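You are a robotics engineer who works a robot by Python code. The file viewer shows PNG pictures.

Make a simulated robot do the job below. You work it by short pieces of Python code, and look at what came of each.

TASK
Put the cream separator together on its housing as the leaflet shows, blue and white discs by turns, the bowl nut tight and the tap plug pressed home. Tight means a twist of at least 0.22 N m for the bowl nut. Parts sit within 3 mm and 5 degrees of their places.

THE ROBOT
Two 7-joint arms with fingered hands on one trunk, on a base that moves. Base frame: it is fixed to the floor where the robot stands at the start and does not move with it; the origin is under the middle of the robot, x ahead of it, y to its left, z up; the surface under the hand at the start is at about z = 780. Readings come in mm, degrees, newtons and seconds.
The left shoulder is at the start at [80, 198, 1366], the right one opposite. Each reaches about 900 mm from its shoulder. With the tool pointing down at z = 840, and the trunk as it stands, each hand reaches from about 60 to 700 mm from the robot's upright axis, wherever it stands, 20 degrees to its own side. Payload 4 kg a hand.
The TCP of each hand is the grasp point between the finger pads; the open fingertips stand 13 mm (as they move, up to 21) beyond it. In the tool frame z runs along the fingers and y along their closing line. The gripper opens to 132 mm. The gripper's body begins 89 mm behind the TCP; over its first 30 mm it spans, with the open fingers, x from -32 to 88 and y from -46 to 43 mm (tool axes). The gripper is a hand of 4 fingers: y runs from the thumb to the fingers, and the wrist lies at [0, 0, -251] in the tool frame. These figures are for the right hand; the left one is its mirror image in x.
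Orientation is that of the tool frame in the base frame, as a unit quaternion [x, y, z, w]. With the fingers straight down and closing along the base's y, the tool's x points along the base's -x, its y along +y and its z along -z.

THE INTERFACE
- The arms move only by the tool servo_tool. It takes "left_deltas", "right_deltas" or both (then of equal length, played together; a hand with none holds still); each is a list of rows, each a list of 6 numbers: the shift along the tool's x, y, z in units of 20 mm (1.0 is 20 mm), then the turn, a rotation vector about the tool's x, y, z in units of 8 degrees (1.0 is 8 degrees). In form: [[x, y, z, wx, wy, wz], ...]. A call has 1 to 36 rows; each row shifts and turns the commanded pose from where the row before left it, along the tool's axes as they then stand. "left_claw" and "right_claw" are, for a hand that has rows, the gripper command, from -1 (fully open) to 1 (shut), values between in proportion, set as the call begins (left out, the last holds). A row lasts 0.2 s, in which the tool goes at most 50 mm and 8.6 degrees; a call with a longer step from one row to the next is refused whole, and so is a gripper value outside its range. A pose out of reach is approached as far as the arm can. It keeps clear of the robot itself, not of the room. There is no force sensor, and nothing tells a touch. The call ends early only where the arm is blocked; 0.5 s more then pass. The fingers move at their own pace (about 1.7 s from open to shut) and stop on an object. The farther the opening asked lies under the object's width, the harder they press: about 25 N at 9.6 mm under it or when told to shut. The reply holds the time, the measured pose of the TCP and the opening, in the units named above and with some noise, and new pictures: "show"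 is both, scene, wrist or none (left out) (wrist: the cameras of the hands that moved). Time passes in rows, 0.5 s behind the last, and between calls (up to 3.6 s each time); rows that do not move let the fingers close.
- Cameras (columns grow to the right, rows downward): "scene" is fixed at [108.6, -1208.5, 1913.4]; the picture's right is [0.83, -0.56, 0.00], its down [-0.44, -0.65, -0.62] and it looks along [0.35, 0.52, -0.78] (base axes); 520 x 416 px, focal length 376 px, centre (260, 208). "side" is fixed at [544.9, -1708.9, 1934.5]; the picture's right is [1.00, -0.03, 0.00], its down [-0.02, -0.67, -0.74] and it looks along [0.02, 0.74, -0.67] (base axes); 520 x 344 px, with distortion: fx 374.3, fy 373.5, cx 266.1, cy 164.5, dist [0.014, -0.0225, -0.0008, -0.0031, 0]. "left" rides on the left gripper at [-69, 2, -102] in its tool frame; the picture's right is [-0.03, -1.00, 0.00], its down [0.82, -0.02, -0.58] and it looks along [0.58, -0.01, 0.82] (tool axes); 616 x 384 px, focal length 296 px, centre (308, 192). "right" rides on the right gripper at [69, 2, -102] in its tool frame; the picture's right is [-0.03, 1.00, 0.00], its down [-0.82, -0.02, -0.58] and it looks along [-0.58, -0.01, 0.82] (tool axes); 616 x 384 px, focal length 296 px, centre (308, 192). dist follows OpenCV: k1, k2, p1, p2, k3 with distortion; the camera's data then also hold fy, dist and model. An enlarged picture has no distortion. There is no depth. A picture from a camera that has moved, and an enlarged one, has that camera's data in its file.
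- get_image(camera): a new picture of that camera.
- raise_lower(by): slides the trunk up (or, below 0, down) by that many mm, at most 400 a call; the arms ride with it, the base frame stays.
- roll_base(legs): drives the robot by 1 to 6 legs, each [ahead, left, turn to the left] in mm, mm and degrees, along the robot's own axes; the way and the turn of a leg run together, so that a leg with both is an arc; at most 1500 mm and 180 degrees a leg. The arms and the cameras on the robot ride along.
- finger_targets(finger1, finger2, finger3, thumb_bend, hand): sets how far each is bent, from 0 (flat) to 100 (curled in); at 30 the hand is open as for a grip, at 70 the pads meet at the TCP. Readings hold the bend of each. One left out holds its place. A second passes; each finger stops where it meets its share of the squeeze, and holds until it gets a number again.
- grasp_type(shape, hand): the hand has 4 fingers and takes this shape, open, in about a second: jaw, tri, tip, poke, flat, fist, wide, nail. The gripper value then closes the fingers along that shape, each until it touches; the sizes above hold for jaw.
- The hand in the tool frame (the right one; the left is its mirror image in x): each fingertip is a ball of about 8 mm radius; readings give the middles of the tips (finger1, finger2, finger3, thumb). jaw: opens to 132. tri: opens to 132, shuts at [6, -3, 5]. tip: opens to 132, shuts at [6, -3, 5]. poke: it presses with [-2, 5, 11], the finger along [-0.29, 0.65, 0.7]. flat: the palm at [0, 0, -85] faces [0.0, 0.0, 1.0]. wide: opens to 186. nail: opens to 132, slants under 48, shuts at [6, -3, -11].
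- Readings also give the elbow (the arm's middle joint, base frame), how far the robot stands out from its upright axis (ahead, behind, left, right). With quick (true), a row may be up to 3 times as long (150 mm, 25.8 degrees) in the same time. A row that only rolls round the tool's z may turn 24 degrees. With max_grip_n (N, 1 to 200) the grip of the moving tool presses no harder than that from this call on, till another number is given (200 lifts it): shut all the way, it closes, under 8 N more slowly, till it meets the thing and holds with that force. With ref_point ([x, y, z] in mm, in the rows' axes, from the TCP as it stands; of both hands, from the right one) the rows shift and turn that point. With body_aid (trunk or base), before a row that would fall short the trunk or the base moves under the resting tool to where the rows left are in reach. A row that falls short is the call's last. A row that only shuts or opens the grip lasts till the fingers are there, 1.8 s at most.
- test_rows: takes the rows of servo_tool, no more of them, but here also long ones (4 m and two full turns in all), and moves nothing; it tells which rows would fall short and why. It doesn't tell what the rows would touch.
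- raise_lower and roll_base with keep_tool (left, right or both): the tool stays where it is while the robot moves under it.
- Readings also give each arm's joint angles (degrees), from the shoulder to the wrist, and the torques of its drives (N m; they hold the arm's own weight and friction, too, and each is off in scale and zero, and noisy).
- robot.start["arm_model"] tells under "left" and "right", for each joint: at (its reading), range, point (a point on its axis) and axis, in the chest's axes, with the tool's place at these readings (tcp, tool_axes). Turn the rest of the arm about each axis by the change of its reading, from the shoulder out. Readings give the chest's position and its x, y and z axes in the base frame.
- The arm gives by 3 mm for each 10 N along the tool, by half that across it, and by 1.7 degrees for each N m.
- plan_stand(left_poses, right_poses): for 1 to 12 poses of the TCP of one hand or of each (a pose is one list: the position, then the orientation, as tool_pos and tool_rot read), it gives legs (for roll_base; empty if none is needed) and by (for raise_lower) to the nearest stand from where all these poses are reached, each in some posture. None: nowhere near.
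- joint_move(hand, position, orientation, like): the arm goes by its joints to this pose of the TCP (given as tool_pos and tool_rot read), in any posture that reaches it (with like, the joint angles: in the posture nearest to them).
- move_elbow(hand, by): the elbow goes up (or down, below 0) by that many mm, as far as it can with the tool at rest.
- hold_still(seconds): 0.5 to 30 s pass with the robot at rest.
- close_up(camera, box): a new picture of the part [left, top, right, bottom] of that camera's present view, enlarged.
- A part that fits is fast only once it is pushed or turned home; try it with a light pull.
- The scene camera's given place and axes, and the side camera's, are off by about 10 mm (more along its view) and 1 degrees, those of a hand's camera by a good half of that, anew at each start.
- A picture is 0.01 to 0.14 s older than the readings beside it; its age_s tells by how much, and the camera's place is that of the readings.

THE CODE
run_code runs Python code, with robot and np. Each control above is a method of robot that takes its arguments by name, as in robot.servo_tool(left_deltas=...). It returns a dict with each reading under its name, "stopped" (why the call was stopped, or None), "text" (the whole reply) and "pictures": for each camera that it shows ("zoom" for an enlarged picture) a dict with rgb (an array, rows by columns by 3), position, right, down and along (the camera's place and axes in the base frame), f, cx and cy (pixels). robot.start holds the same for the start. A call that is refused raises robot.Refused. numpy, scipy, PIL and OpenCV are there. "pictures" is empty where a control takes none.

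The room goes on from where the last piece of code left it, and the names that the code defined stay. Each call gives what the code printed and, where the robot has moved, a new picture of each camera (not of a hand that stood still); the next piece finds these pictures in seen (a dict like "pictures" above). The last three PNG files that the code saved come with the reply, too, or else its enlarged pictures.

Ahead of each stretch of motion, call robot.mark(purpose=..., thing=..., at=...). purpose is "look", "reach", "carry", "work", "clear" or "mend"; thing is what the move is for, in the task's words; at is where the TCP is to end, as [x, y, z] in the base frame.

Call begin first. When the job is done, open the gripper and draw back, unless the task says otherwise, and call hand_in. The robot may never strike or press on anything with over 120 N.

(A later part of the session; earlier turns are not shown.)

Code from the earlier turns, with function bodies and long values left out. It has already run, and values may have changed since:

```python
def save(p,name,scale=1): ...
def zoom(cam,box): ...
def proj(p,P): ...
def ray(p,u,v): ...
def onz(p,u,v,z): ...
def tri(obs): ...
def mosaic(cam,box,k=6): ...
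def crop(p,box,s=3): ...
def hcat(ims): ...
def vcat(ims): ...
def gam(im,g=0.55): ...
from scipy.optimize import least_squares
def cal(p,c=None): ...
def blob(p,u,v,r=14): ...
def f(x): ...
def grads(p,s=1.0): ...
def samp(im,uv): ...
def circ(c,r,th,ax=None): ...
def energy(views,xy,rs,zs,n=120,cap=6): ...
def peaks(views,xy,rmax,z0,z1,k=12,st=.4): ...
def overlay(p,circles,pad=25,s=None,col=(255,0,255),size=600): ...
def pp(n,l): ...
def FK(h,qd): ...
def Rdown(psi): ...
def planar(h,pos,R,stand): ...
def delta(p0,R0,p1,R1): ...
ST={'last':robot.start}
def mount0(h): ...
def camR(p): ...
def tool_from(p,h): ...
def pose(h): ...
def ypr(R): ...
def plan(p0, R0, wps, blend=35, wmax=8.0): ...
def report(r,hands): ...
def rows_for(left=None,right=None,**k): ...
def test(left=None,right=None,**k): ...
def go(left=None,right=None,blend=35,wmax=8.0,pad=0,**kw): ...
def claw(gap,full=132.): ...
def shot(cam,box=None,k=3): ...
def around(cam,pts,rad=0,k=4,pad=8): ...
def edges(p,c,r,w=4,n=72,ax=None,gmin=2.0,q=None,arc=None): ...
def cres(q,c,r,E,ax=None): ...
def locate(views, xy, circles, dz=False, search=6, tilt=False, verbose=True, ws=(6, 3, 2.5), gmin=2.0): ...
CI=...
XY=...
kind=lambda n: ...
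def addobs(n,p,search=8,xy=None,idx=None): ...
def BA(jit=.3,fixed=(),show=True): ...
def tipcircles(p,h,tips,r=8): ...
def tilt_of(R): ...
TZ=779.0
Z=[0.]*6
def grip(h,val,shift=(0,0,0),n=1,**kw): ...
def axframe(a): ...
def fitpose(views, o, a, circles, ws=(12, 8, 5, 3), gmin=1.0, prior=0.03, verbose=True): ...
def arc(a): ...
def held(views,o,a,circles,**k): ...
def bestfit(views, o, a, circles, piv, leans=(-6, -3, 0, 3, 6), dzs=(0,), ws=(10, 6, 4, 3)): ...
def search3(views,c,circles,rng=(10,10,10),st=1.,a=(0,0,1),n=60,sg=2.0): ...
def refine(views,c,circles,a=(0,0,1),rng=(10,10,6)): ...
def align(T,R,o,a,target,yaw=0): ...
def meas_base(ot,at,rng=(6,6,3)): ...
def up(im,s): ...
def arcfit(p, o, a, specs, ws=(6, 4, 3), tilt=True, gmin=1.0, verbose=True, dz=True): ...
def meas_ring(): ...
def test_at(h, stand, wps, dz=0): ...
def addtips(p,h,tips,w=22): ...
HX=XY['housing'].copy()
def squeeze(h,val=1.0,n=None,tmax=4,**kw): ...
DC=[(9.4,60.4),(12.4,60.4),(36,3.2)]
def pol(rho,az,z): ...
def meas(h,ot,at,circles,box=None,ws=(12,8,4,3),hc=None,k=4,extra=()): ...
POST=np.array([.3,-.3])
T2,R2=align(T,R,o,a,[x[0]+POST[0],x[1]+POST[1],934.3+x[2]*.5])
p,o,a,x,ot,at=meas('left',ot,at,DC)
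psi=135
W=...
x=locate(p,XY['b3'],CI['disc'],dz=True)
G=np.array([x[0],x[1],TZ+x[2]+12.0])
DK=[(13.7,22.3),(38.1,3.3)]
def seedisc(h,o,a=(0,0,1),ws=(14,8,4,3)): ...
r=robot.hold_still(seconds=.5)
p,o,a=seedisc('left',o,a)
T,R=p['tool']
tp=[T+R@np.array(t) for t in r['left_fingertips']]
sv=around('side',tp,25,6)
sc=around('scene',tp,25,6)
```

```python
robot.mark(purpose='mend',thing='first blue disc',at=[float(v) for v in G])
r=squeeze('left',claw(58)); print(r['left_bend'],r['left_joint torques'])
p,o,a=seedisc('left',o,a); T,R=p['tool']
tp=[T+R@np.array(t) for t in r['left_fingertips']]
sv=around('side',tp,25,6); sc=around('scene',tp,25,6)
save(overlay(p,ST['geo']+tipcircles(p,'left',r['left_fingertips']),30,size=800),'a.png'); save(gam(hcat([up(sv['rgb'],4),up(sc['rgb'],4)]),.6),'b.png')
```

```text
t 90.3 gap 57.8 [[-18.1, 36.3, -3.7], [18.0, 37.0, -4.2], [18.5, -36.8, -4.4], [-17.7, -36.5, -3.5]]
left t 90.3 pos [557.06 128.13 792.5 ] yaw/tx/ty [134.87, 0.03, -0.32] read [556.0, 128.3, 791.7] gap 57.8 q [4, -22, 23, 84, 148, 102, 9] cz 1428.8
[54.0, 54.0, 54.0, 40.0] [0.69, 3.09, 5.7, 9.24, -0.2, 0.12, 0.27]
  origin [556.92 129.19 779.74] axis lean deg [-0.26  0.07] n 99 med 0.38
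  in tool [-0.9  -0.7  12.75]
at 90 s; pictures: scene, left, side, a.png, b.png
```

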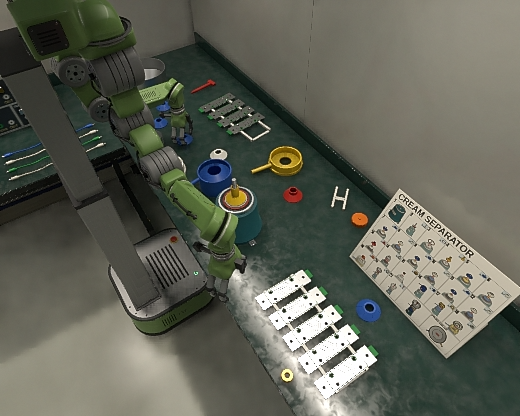

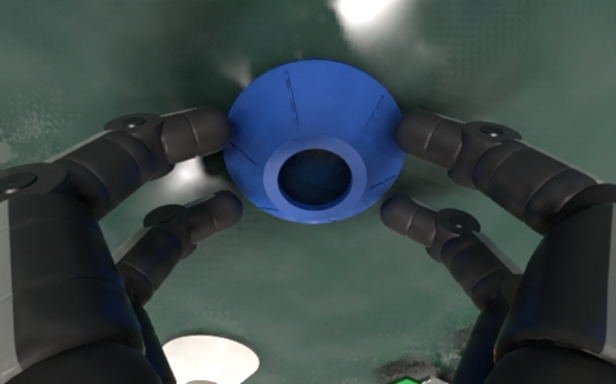

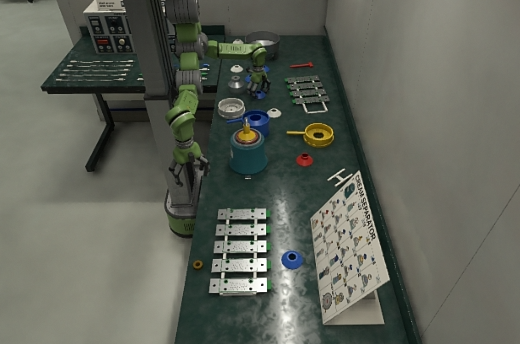

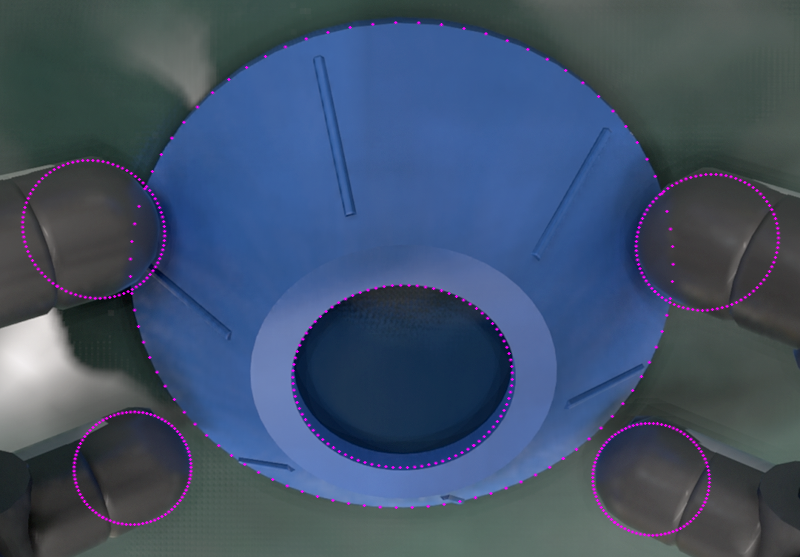

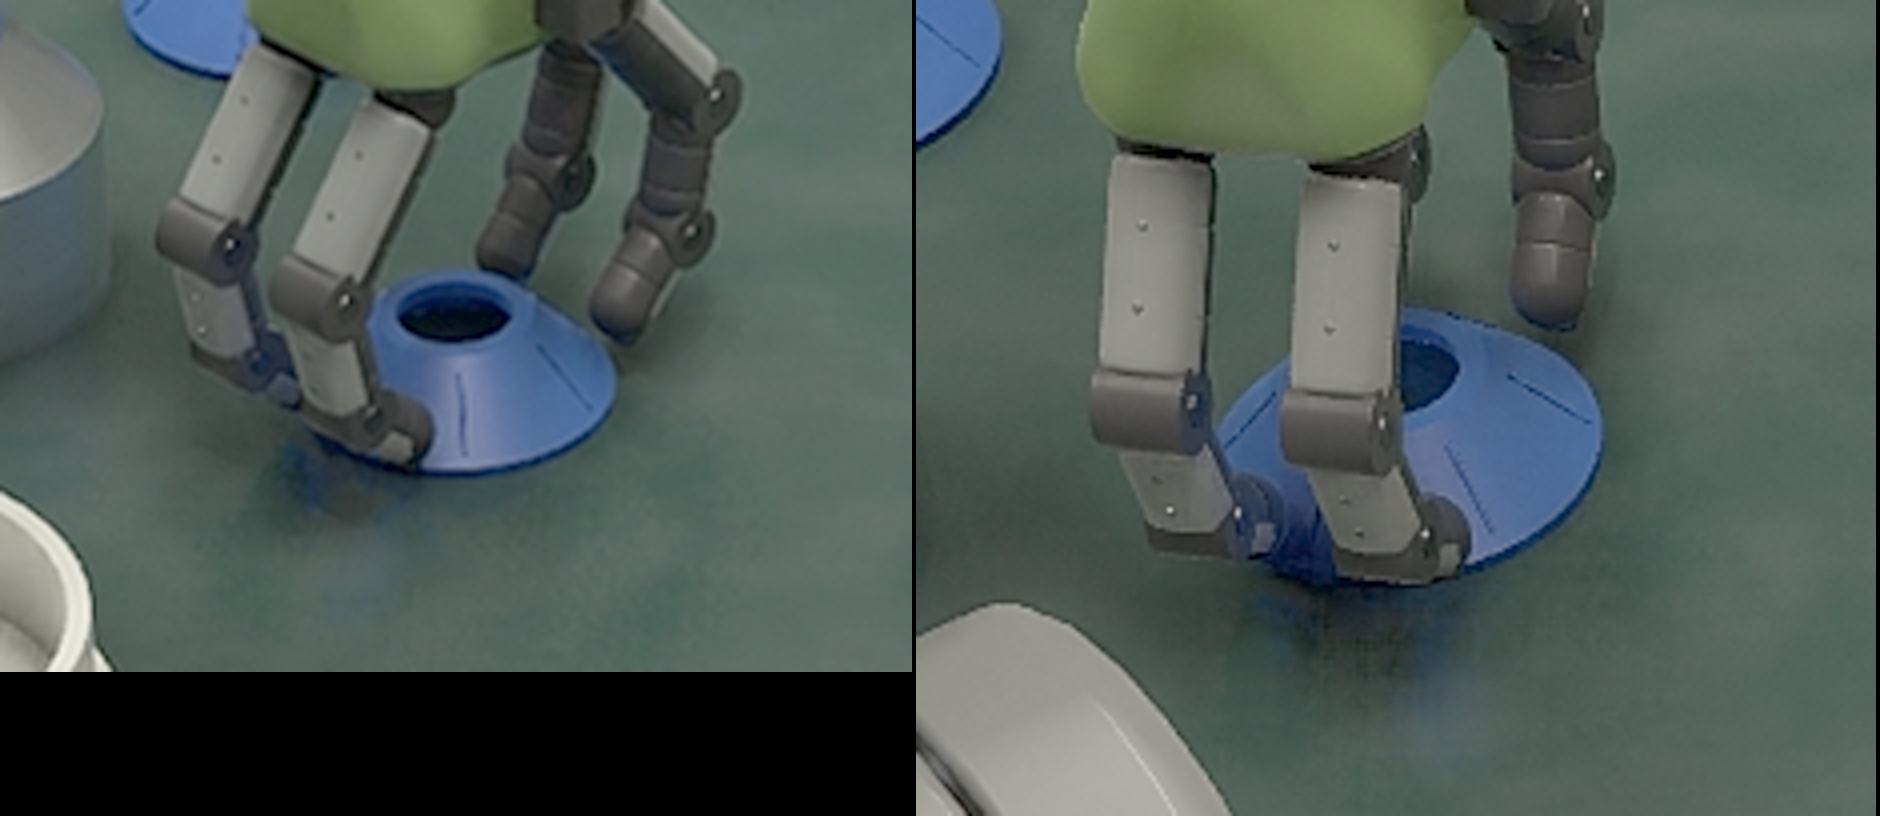

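```python
r=squeeze('left',claw(64))
T,R=p['tool']
G=np.array([o[0],o[1],o[2]+5.8])
r=robot.servo_tool(left_deltas=[[float(v) for v in np.r_[R.T@((G-T)*[1,1,.3])/20,0,0,0]],[0,0,float((T-G)[2]*.7/20),0,0,0]]); report(r,['left']); print(r['left_joint torques'],r['left_fingertips'])
p,o,a=seedisc('left',o,a)
r=squeeze('left',claw(54),max_grip_n=14); print(r['left_joint torques'])
p,o,a=seedisc('left',o,a); T,R=p['tool']
tp=[T+R@np.array(t) for t in r['left_fingertips']]
sv=around('side',tp,25,6); sc=around('scene',tp,25,6)
save(overlay(p,ST['geo']+tipcircles(p,'left',r['left_fingertips']),30,size=700),'a.png'); save(gam(hcat([up(sv['rgb'],4),up(sc['rgb'],4)]),.6),'b.png',.8)
```

```text
t 91.1 gap 63.3 [[-18.4, 40.5, -0.9], [18.5, 40.1, 0.2], [17.4, -38.8, -0.1], [-17.8, -38.5, 0.1]]
left t 91.1 pos [557.05 128.13 792.4 ] yaw/tx/ty [134.87, 0.03, -0.32] read [555.9, 128.2, 791.7] gap 63.3 q [4, -22, 23, 84, 148, 102, 9] cz 1428.8
left t 91.9 pos [555.88 129.24 790.01] yaw/tx/ty [135.01, 0.32, -0.28] read [555.2, 128.8, 789.0] gap 63.4 q [4, -22, 22, 84, 149, 102, 9] cz 1429.1
[-0.5, 2.69, 3.86, 4.94, 0.16, 0.2, 0.25] [[-18.2, 41.1, -1.0], [18.5, 40.1, 0.2], [17.4, -38.8, -0.1], [-17.6, -39.9, -0.3]]
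  origin [556.06 129.39 780.21] axis lean deg [-0.27 -0.33] n 111 med 0.6
  in tool [-0.05 -0.24  9.8 ]
  t 92.8 gap 59.7 [[-18.1, 36.5, -2.7], [17.7, 36.3, -3.2], [18.0, -36.6, -3.0], [-19.7, -36.2, -2.7]]
left t 92.8 pos [558.   128.01 786.88] yaw/tx/ty [134.88, 0.17, -0.28] read [556.8, 128.4, 787.1] gap 59.7 q [4, -21, 22, 83, 149, 101, 10] cz 1427.9
[0.22, 1.08, 4.9, 7.4, -0.03, 0.3, 0.26]
  origin [558.19 128.31 779.11] axis lean deg [-0.23 -0.09] n 96 med 0.57
  in tool [-0.12 -0.35  7.77]
at 93 s; pictures: scene, left, side, a.png, b.png
```

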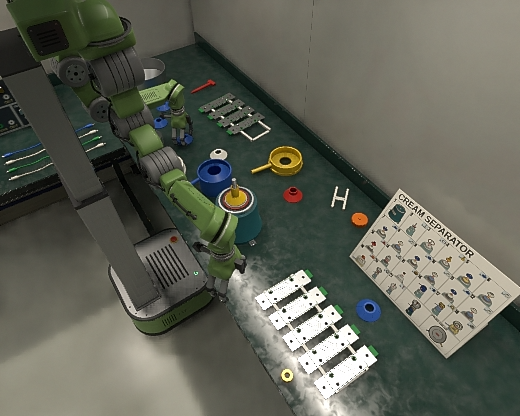

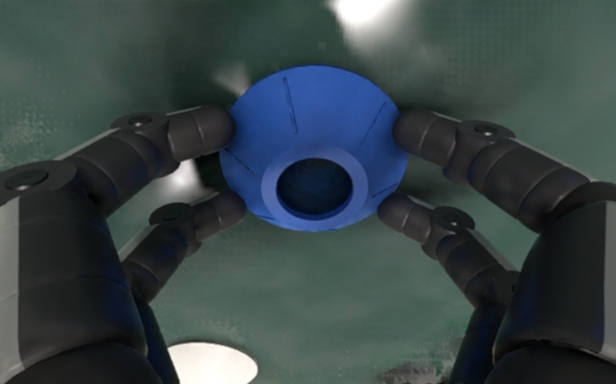

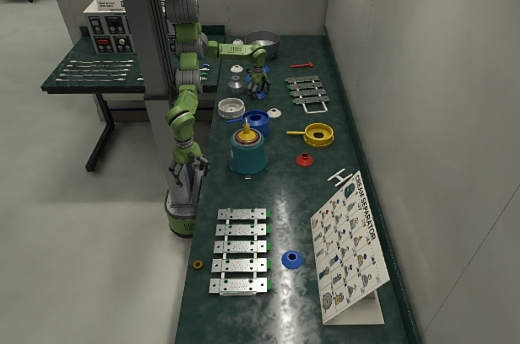

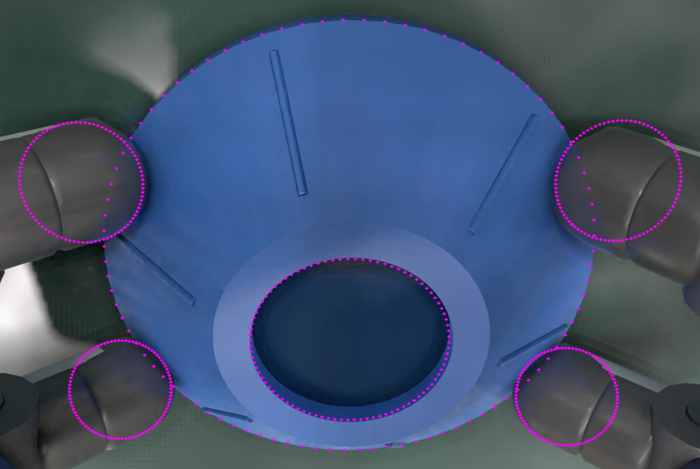

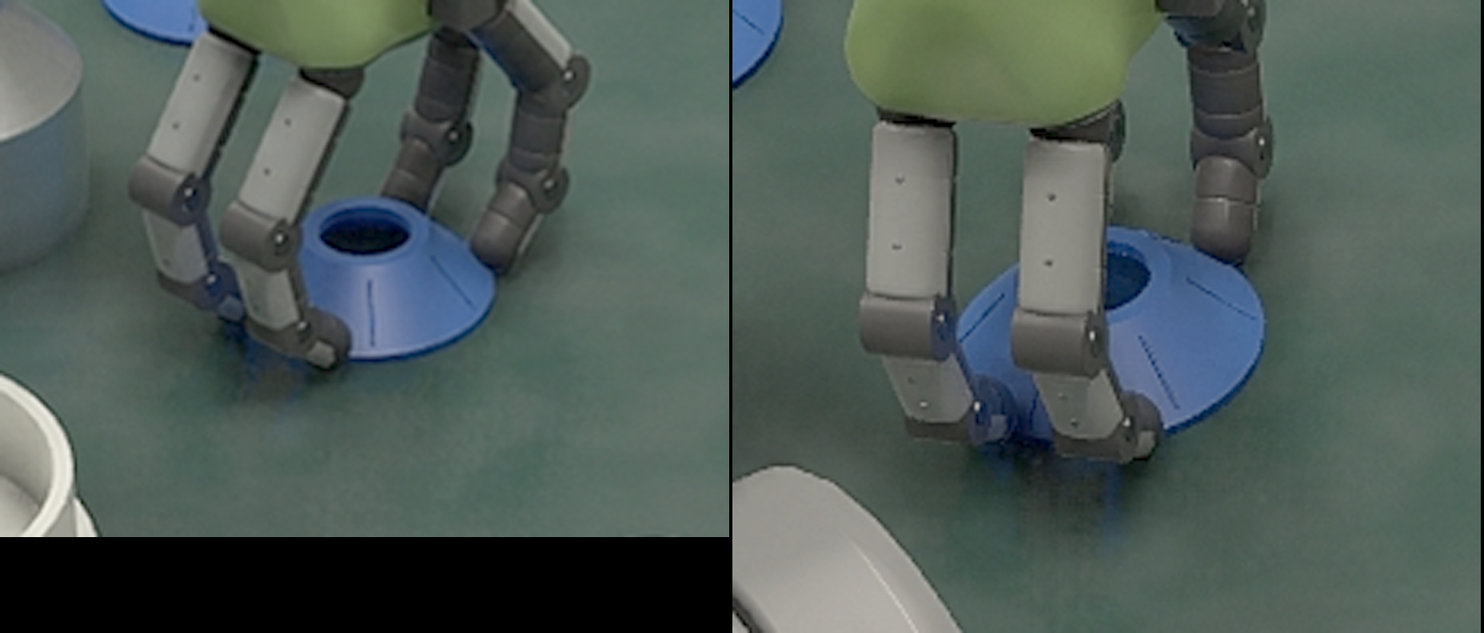

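```python
robot.mark(purpose='carry',thing='first blue disc',at=[float(HX[0]),float(HX[1]),950.])
r=robot.servo_tool(left_deltas=[Z,Z,[0,0,-.1,0,0,0],[0,0,-.2,0,0,0],[0,0,-.35,0,0,0],[0,0,-.4,0,0,0]]); report(r,['left']); print(r['left_fingertips'])
T,R=pose('left')
p=shot('left',[150,0,470,260],4); c,e=refine([p],T+R@np.array([0,0,16]),DK,rng=(4,4,13))
p,o,a=seedisc('left',c,ws=(6,4,3)); T,R=p['tool']; ot=R.T@(o-T); at=R.T@a
tp=[T+R@np.array(t) for t in r['left_fingertips']]
sv=around('side',tp,25,6); sc=around('scene',tp,25,6)
save(gam(hcat([up(sv['rgb'],4),up(sc['rgb'],4)]),.6),'b.png',.8)
```

```text
left t 94.5 pos [557.6  127.52 807.82] yaw/tx/ty [134.91, 0.15, -0.35] read [556.6, 125.8, 805.4] gap 59.6 q [4, -23, 25, 86, 147, 106, 8] cz 1427.8
[[-18.0, 34.7, -2.5], [18.7, 33.8, -3.6], [17.8, -35.9, -2.3], [-19.1, -33.2, -3.1]]
  origin [557.   129.05 801.26] axis lean deg [0.14 2.4 ] n 104 med 0.28
  in tool [-1.54 -0.67  6.55]
at 94 s; pictures: scene, left, side, b.png
```

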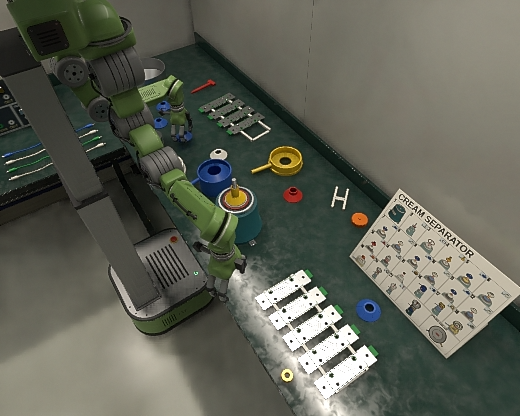

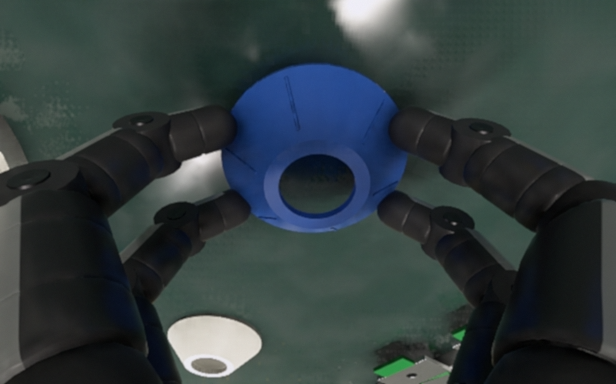

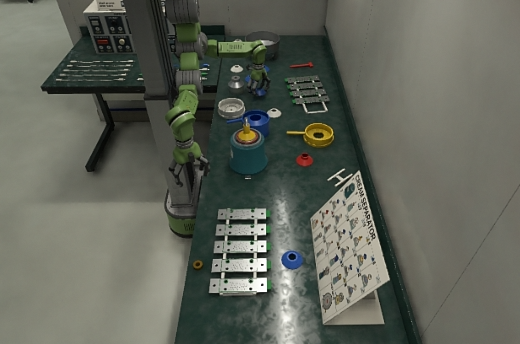

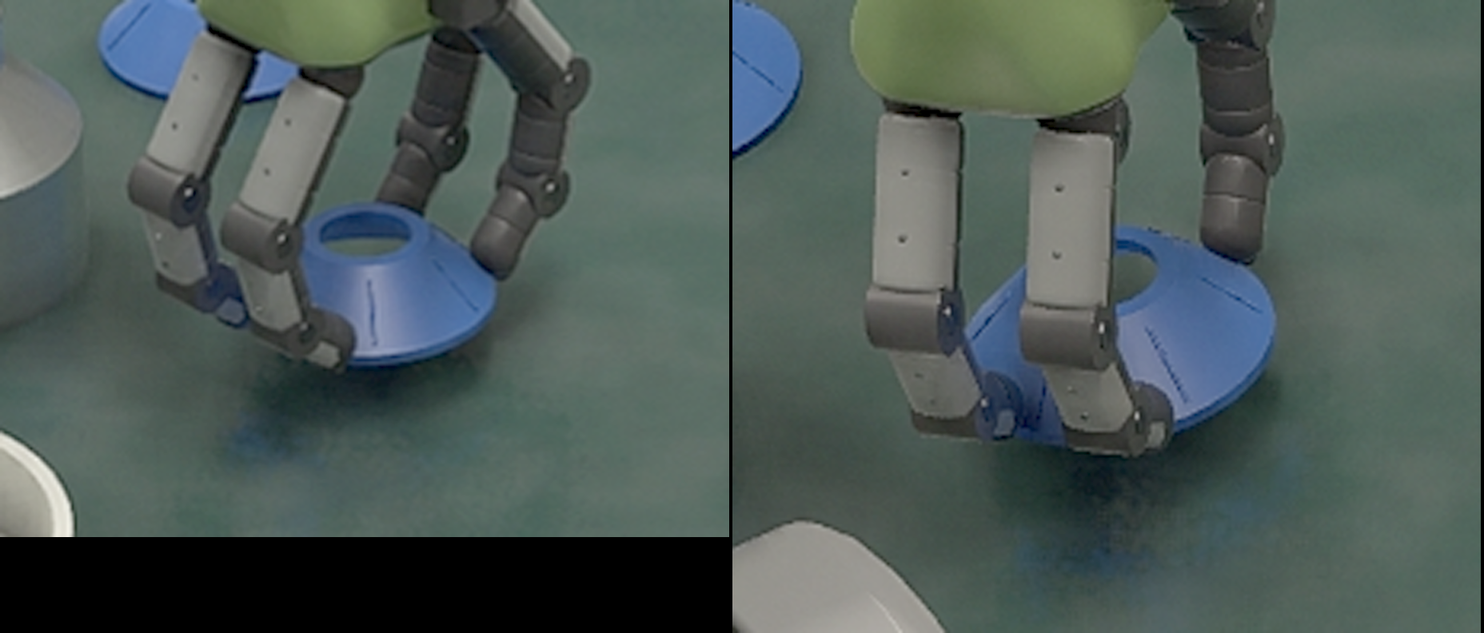

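```python
def over(ot,at,psi,z):
    R=Rdown(psi); return align(np.zeros(3),R,R@ot,R@at,[HX[0]+POST[0],HX[1]+POST[1],z])
top,Rh=over(ot,at,90,1040)
T,R=pose('left')
W=[(T+[10,-10,70],R,30,50),(pol(470,-38,1035),Rdown(108),42,100),(top+[22,65,3],Rh,35,40),(top,Rh,20)]
if test(left=W): r=go(left=W,pad=1)
print(r['left_fingertips'])
p,o,a,x,ot,at=meas('left',ot,at,DK)
save(overlay(p,ST['geo']+[(x[0]+POST[0],x[1]+POST[1],1029.8+x[2],6.3)],30,size=700),'a.png')
```

```text
22 rows: every row is in reach
left t 100.1 pos [ 497.11 -443.85 1041.89] yaw/tx/ty [90.42, 1.52, 1.19] read [497.9, -443.2, 1043.4] gap 53.1 q [-69, 48, 14, 40, 132, 128, 23] cz 1427.8
[[-18.1, 35.3, -6.5], [17.4, 35.5, -6.0], [17.6, -34.8, -7.6], [-19.0, -34.8, -7.1]]
  origin [ 496.84 -441.89 1036.07] axis lean deg [ 2.86 -0.04] n 23 med 0.27
  fit [496.49, -440.97, -0.29, 0.0, 0.0] n 112 med px 0.23
  in tool [-1.84  0.41  5.85] rel. housing [   0.35   -0.93 1036.36]
at 100 s; pictures: scene, left, side, a.png
```

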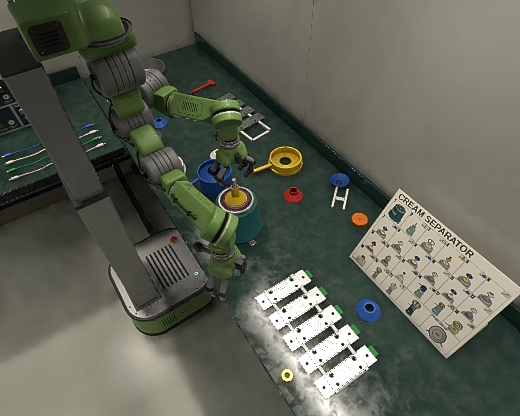

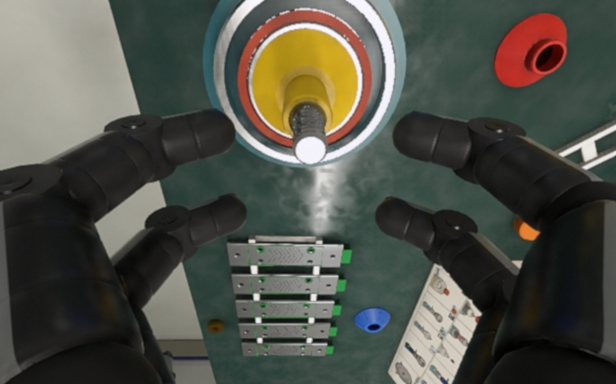

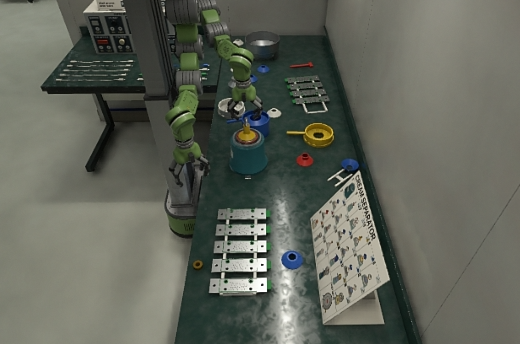

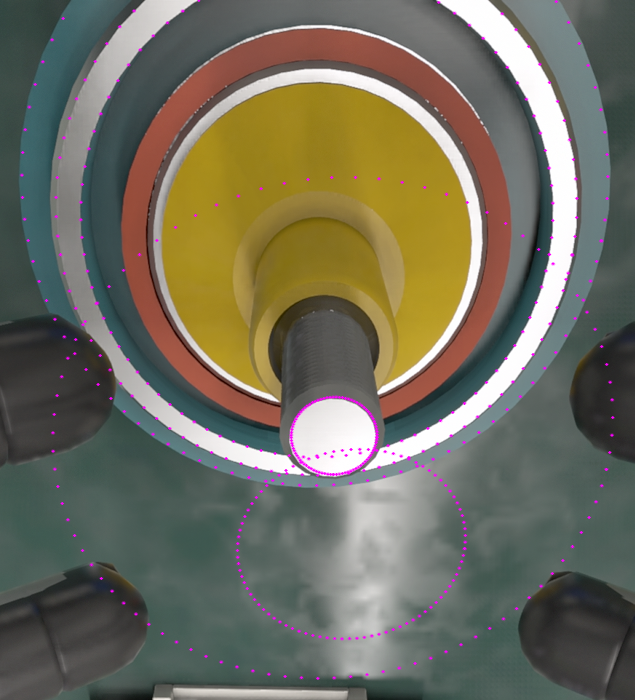

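```python
sv=shot('side',[320,145,375,200],6); sc=shot('scene',[315,160,375,220],6)
save(gam(hcat([up(sv['rgb'],2),up(sc['rgb'],2)]),.7),'a.png')
c=onz(cal(sc),(341-315)*6,(180-160)*6,790); print(c)
c,e=refine([sv,sc],[c[0],c[1],779],DK,rng=(14,14,3)); print(c,e)
o,a=fitpose([sv,sc],c,[0,0,1],DK,ws=(6,4,3))
save(hcat([overlay(sv,ST['geo'],60,size=500),overlay(sc,ST['geo'],60,size=500)]),'b.png')
sdn=shot('side',[200,25,370,205],5); save(sdn,'c.png')
```

```text
[ 965.33 -491.83  790.  ]
[ 960.93 -477.03  783.2 ] 1.2665613835604048
  origin [ 961.64 -475.35  781.76] axis lean deg [3.  1.9] n 108 med 0.47
at 100 s; pictures: a.png, b.png, c.png
```

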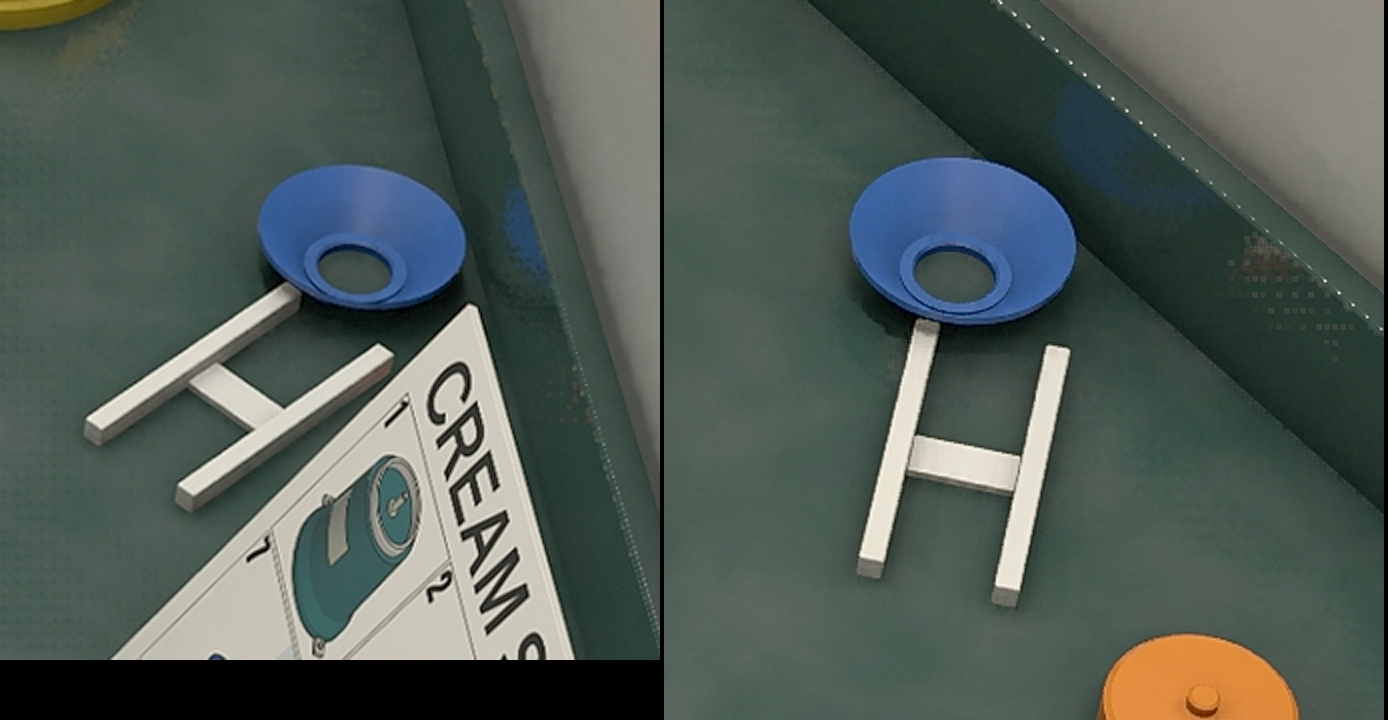

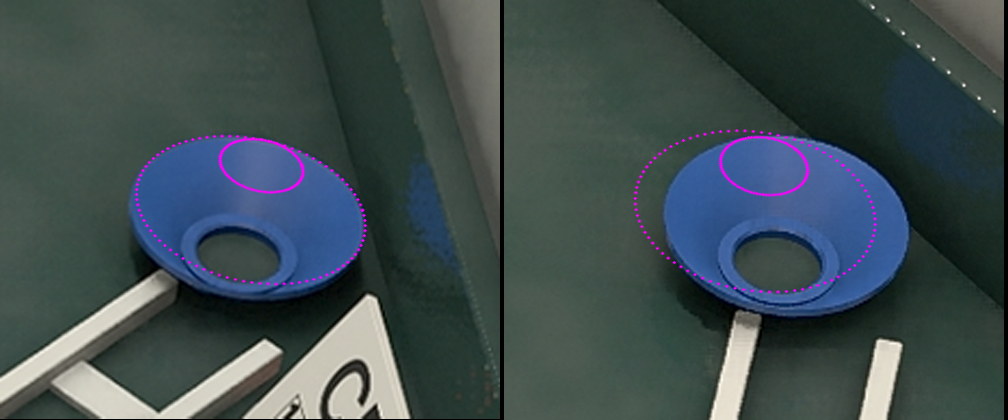

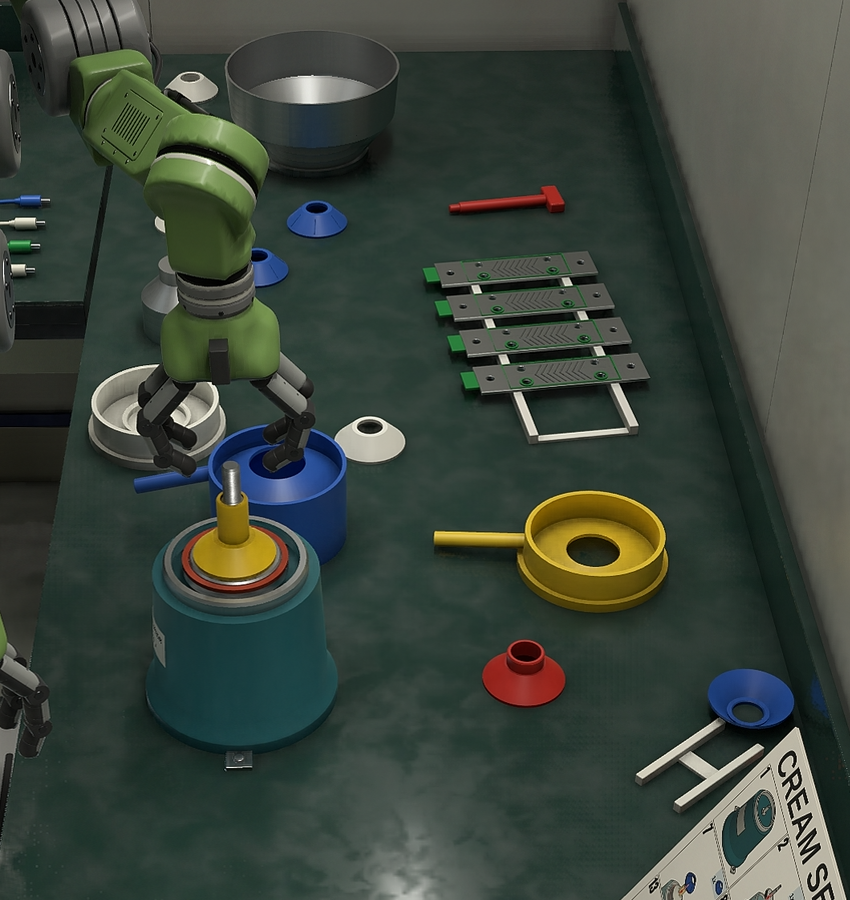

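```python
def reach_disc(h,name,psi,via,thing,gap=65,**kw):
    G=np.array([*XY[name],TZ+6]); W=via+[(G+[0,0,38],Rdown(psi),30)]
    if not test(**{h:W+[(G,Rdown(psi),10)]}): return None
    robot.mark(purpose='reach',thing=thing,at=[float(v) for v in G])
    r=go(**{h:W,h+'_claw':claw(gap)},**kw); print(r[h+'_fingertips'])
    return see_disc(h,name)
def see_disc(h,name,search=8):
    p=shot(h,[170,0,450,230],4); T,R=p['tool']
    x=locate(p,XY[name],CI['disc'],dz=True,search=search); o=np.array([x[0],x[1],TZ+x[2]]); print('disc in tool',R.T@(o-T))
    save(overlay(p,ST['geo'],30,size=300),'a.png'); return o
def set_nails(h,o,psi,zt=5.8):
    G=o+[0,0,zt]
    r=go(**{h:[(G+[0,0,11],Rdown(psi),12,0),(G,Rdown(psi),4)]}); return r
T,R=pose('left'); psi=160
o=reach_disc('left','b_b',psi,[(pol(470,-35,1030),Rdown(108),45,100),(pol(360,15,900),Rdown(145),45,80)],'first blue disc')
if o is not None:
    r=set_nails('left',o,psi); print(r['left_fingertips']); p,o,a=seedisc('left',o)
    r=squeeze('left',claw(57),max_grip_n=6)
    p,o,a=seedisc('left',o); save(overlay(p,ST['geo']+tipcircles(p,'left',r['left_fingertips']),30,size=500),'a.png')
```

```text
27 rows: every row is in reach
left t 105.8 pos [517.39 313.16 826.9 ] yaw/tx/ty [159.69, -0.01, 0.24] read [516.3, 312.8, 827.0] gap 64.7 q [40, -18, 26, 83, 144, 110, -6] cz 1433.0
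[[-18.5, 40.2, -0.3], [18.2, 41.3, 0.2], [18.2, -41.4, 0.2], [-18.8, -40.9, 0.4]]
  fit [514.46, 310.38, 0.12, -0.0, -0.0] n 134 med px 0.61
disc in tool [-1.7   3.81 47.76]
left t 107.5 pos [512.76 310.81 789.98] yaw/tx/ty [159.97, 0.25, 0.04] read [514.0, 310.7, 789.2] gap 64.3 q [40, -16, 21, 79, 148, 103, -2] cz 1427.4
[[-18.5, 40.2, -0.3], [18.2, 41.3, 0.2], [18.2, -41.4, 0.2], [-18.8, -40.9, 0.4]]
  origin [511.5  310.94 780.02] axis lean deg [ 0.56 -0.08] n 113 med 0.52
  in tool [-1.27  0.33  9.95]
  t 108.3 gap 61.1 [[-18.1, 36.5, -2.6], [18.2, 34.5, -2.2], [18.1, -35.7, -1.1], [-19.3, -36.6, -1.7]]
left t 108.3 pos [515.21 310.69 788.53] yaw/tx/ty [160.05, 0.1, 0.2] read [514.1, 311.7, 787.1] gap 61.1 q [40, -16, 21, 79, 148, 102, -2] cz 1425.6
  origin [512.57 311.76 779.55] axis lean deg [-3.36  1.03] n 83 med 0.47
  in tool [-2.85 -0.07  8.99]
at 108 s; pictures: scene, left, side, a.png
```

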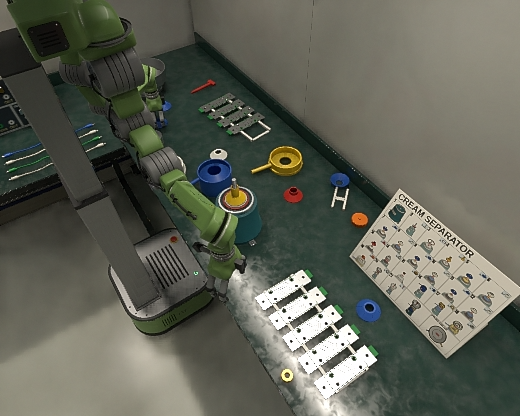

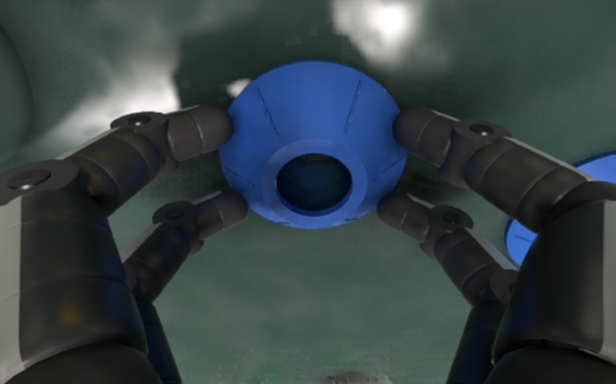

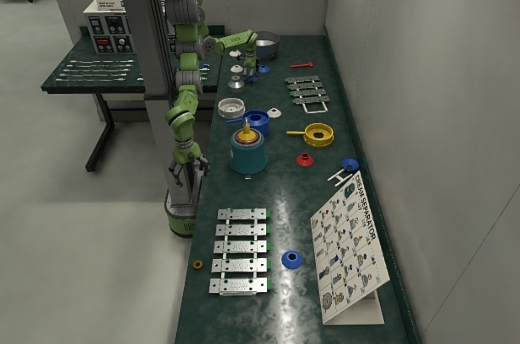

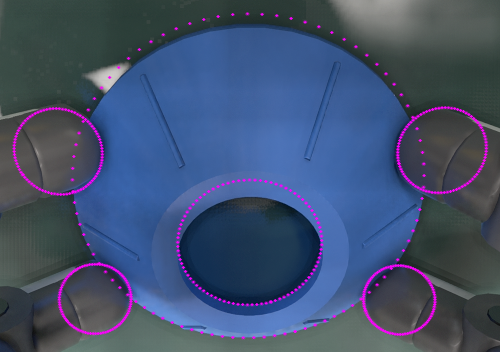

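```python
DK3=[(13.7,22.3),(18.7,22.3),(38.1,3.3)]
def disc_in_hand(h,ot=(0,0,8),at=(0,0,-1),rng=(4,4,4),show=True):
    p=shot(h,[170,20,450,260],4); T,R=p['tool']; a=R@np.array(at,float)
    ct,e1=refine([p],T+R@np.array(ot,float)+a*22.3,[(13.7,0),(18.7,0)],a,(rng[0]+1,rng[1]+1,rng[2]))
    cb,e2=refine([p],T+R@np.array(ot,float),[(38.1,3.3)],a,rng)
    best=None
    for o0,a0 in ((cb,(ct-cb)/np.linalg.norm(ct-cb)),(cb,a),(ct-22.3*a,a)):
        o,a1=fitpose([p],o0,a0,DK3,ws=(6,4,3),verbose=False); sc=0; q=cal(p)
        for g in ST['geo']:
            E=edges(p,g[:3],g[3],3,ax=g[4],q=q,gmin=.7)
            if len(E): sc+=np.exp(-(cres(q,g[:3],g[3],E,g[4])/1.2)**2).sum()
        if best is None or sc>best[0]: best=(sc,o,a1,ST['geo'])
    sc,o,a,ST['geo']=best; ot=R.T@(o-T); at=R.T@a
    if show: print('  disc in tool',ot,'lean',np.degrees(np.arcsin(at[:2])),'score',round(sc))
    return p,ot,at,sc
p,ot,at,sc=disc_in_hand('left'); ims=[overlay(p,ST['geo'],30,size=420)]
robot.mark(purpose='carry',thing='first blue disc',at=[float(HX[0]),float(HX[1]),950.])
r=robot.servo_tool(left_deltas=[Z,[0,0,-.1,0,0,0],[0,0,-.25,0,0,0],[0,0,-.35,0,0,0]]); print(r['t'],r['left_finger_gap'],r['left_fingertips'])
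p,ot,at,sc=disc_in_hand('left',ot,at); ims.append(overlay(p,ST['geo'],30,size=420))
r=robot.hold_still(seconds=2); print(r['t'],r['left_finger_gap'],r['left_fingertips'])
p,ot,at,sc=disc_in_hand('left',ot,at); ims.append(overlay(p,ST['geo'],30,size=420))
T,R=p['tool']; tp=[T+R@np.array(t) for t in r['left_fingertips']]
sv=around('side',tp,25,6); sc_=around('scene',tp,25,6)
save(hcat(ims),'a.png'); save(gam(hcat([up(sv['rgb'],4),up(sc_['rgb'],4)]),.6),'b.png',.8)
```

```text
disc in tool [-2.68 -0.12  6.87] lean [ 0.62 -0.19] score 131
109.6 61.1 [[-19.1, 35.6, -1.3], [17.9, 35.0, -1.1], [18.1, -35.7, -1.1], [-19.0, -34.7, -2.0]]
  disc in tool [-2.7  -0.32  8.63] lean [-0.83  0.07] score 130
111.6 61.1 [[-19.1, 35.6, -1.3], [17.9, 35.0, -1.1], [18.1, -35.7, -1.1], [-19.0, -34.7, -2.0]]
  disc in tool [-2.74 -0.31  8.61] lean [-0.72  0.11] score 131
at 112 s; pictures: scene, left, side, a.png, b.png
```

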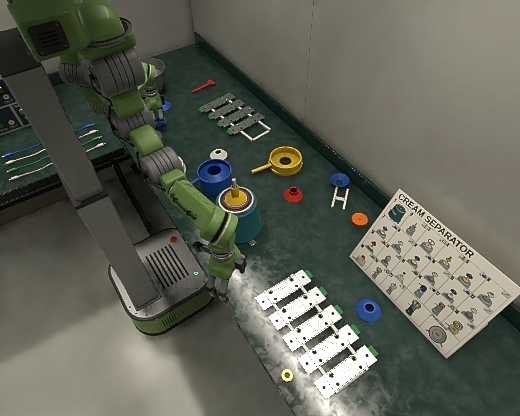

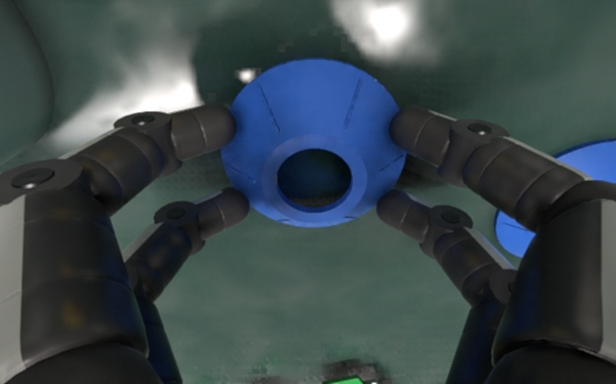

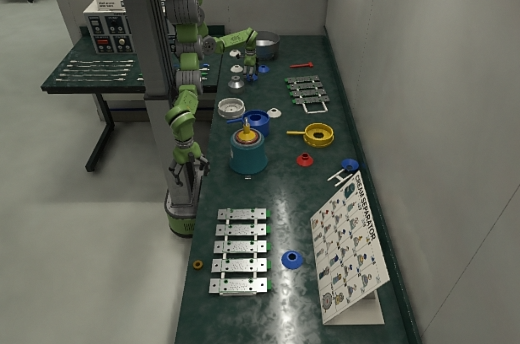

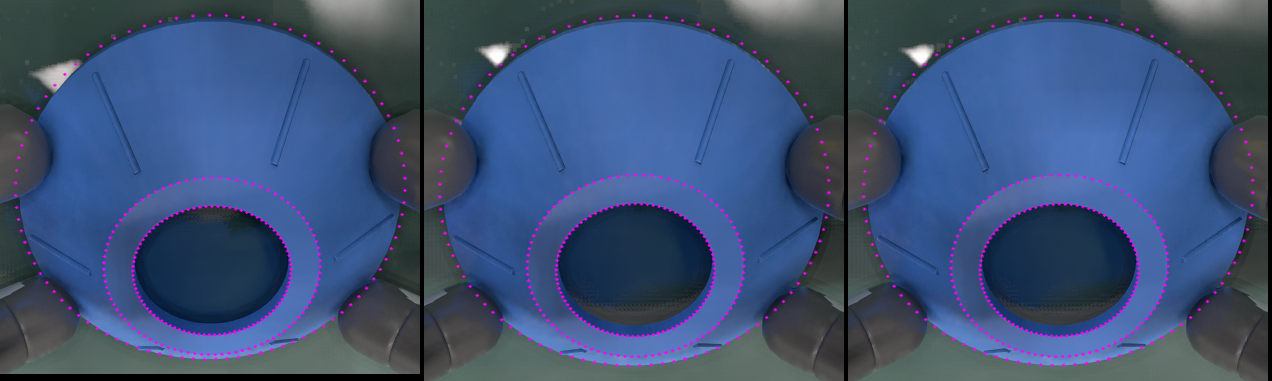

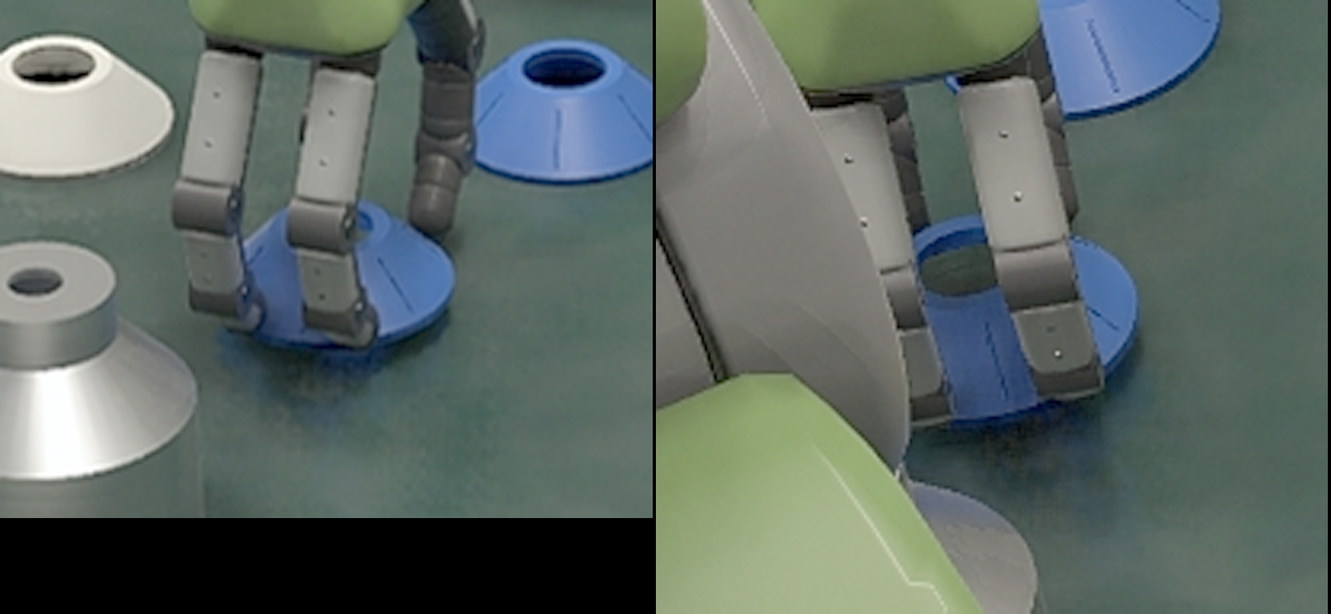

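```python
T,R=pose('left')
W=[(T+[8,-8,25],R,15,20),((625,120,835),Rdown(135),30,100),((660,-110,845),Rdown(115),30)]
if test(left=W): r=go(left=W,wmax=5)
print(r['left_fingertips'])
p,ot,at,sc=disc_in_hand('left',ot,at); T,R=p['tool']
o,a=fitpose([p],T+R@ot,R@at,DK,ws=(10,6,4,3)); print(R.T@(o-T))
q=cal(p); A=axframe(a)
for r_,h_ in DK3+[(38.1,0)]:
    E=edges(p,o+a*h_,r_,10,ax=A,q=q,gmin=.7); s=least_squares(lambda v:cres(q,o+a*h_,v[0],E,A),[r_],loss='cauchy'); print(r_,h_,s.x,len(E),np.median(abs(s.fun)))
save(overlay(p,ST['geo'],30,size=700),'a.png')
```

```text
18 rows: every row is in reach
left t 115.7 pos [ 660.59 -108.67  845.5 ] yaw/tx/ty [115.3, -0.12, 0.03] read [659.7, -108.4, 845.8] gap 61.2 q [-30, 8, 20, 63, 144, 111, 19] cz 1427.2
[[-19.1, 35.6, -1.3], [17.9, 35.0, -1.1], [18.1, -35.7, -1.1], [-19.0, -34.7, -2.0]]
  disc in tool [-2.67 -0.38  8.9 ] lean [-0.58  0.17] score 142
  origin [ 660.52 -106.55  836.03] axis lean deg [-1.77  0.78] n 103 med 0.47
[-1.93 -0.86  9.47]
13.7 22.3 [13.74] 72 0.6740250742320756
18.7 22.3 [18.72] 72 0.9752105025523414
38.1 3.3 [37.56] 49 2.8681756647661656
38.1 0 [37.48] 42 1.5695612473744647
at 116 s; pictures: scene, left, side, a.png
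```

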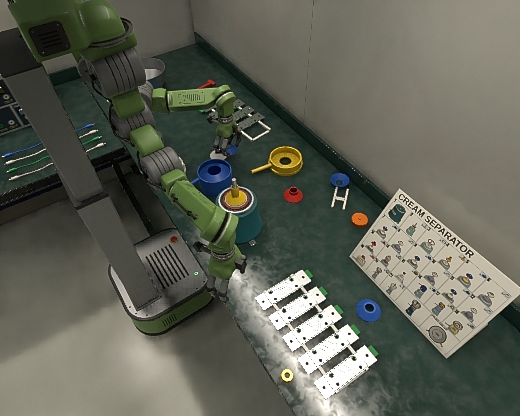

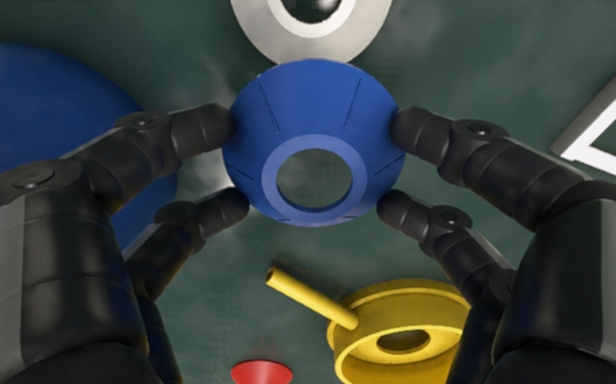

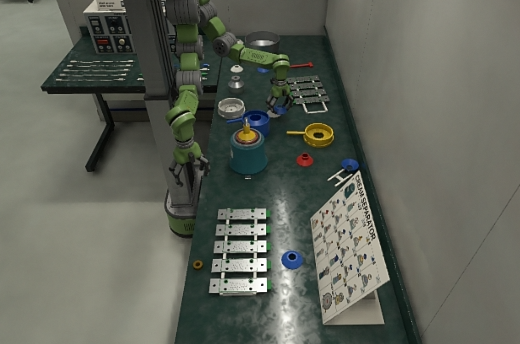

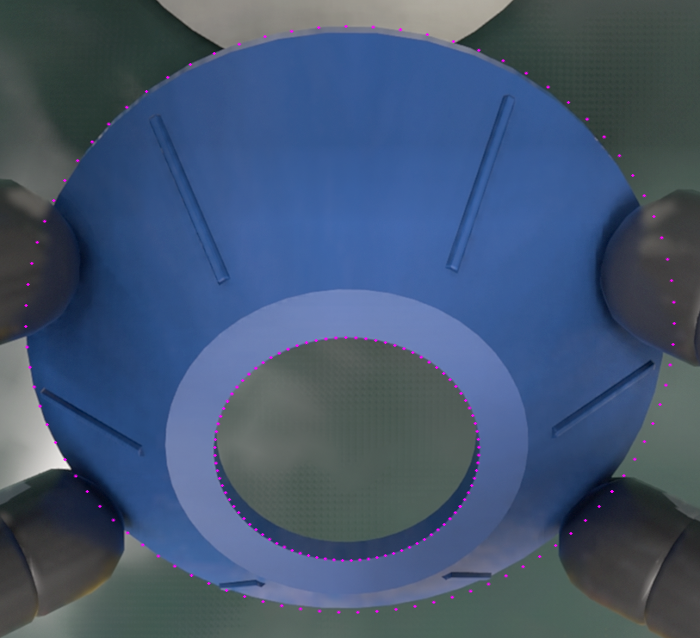

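```python
cb,e=refine([p],T+R@ot,[(38.0,3.3)],R@at,(3,3,4)); print(R.T@(cb-T),e)
def discfit(p,o,a,rh,rf,ws=(6,4,3)):
    return arcfit(p,o,a,[(rh,22.3,'all'),(rf,22.3,'all'),(38.0,3.3,'far'),(38.0,0,'near')],ws=ws,gmin=.7,verbose=False)
for rh in (13.7,13.8,13.9,14.0,14.1):
    o,a=discfit(p,cb,R@at,rh,rh*18.72/13.74); print(rh,R.T@(o-T),np.degrees(np.arcsin((R.T@a)[:2])),ST['n'],round(ST['med'],2))
o,a=discfit(p,cb,R@at,14,14*18.72/13.74); save(overlay(p,ST['geo'],30,size=600),'a.png')
```

```text
[-1.24 -0.59 10.7 ] 0.6102799452427601
13.7 [-1.38 -0.5  10.27] [-0.65 -0.14] 225 0.52
13.8 [-1.28 -0.58 10.65] [-1.24  0.02] 272 0.66
13.9 [-1.32 -0.5  10.56] [-1.19  0.3 ] 313 0.49
14.0 [-1.22 -0.51 10.76] [-1.05  0.33] 312 0.25
14.1 [-1.25 -0.5  11.06] [-0.4   0.28] 274 0.43
at 116 s; pictures: a.png
```

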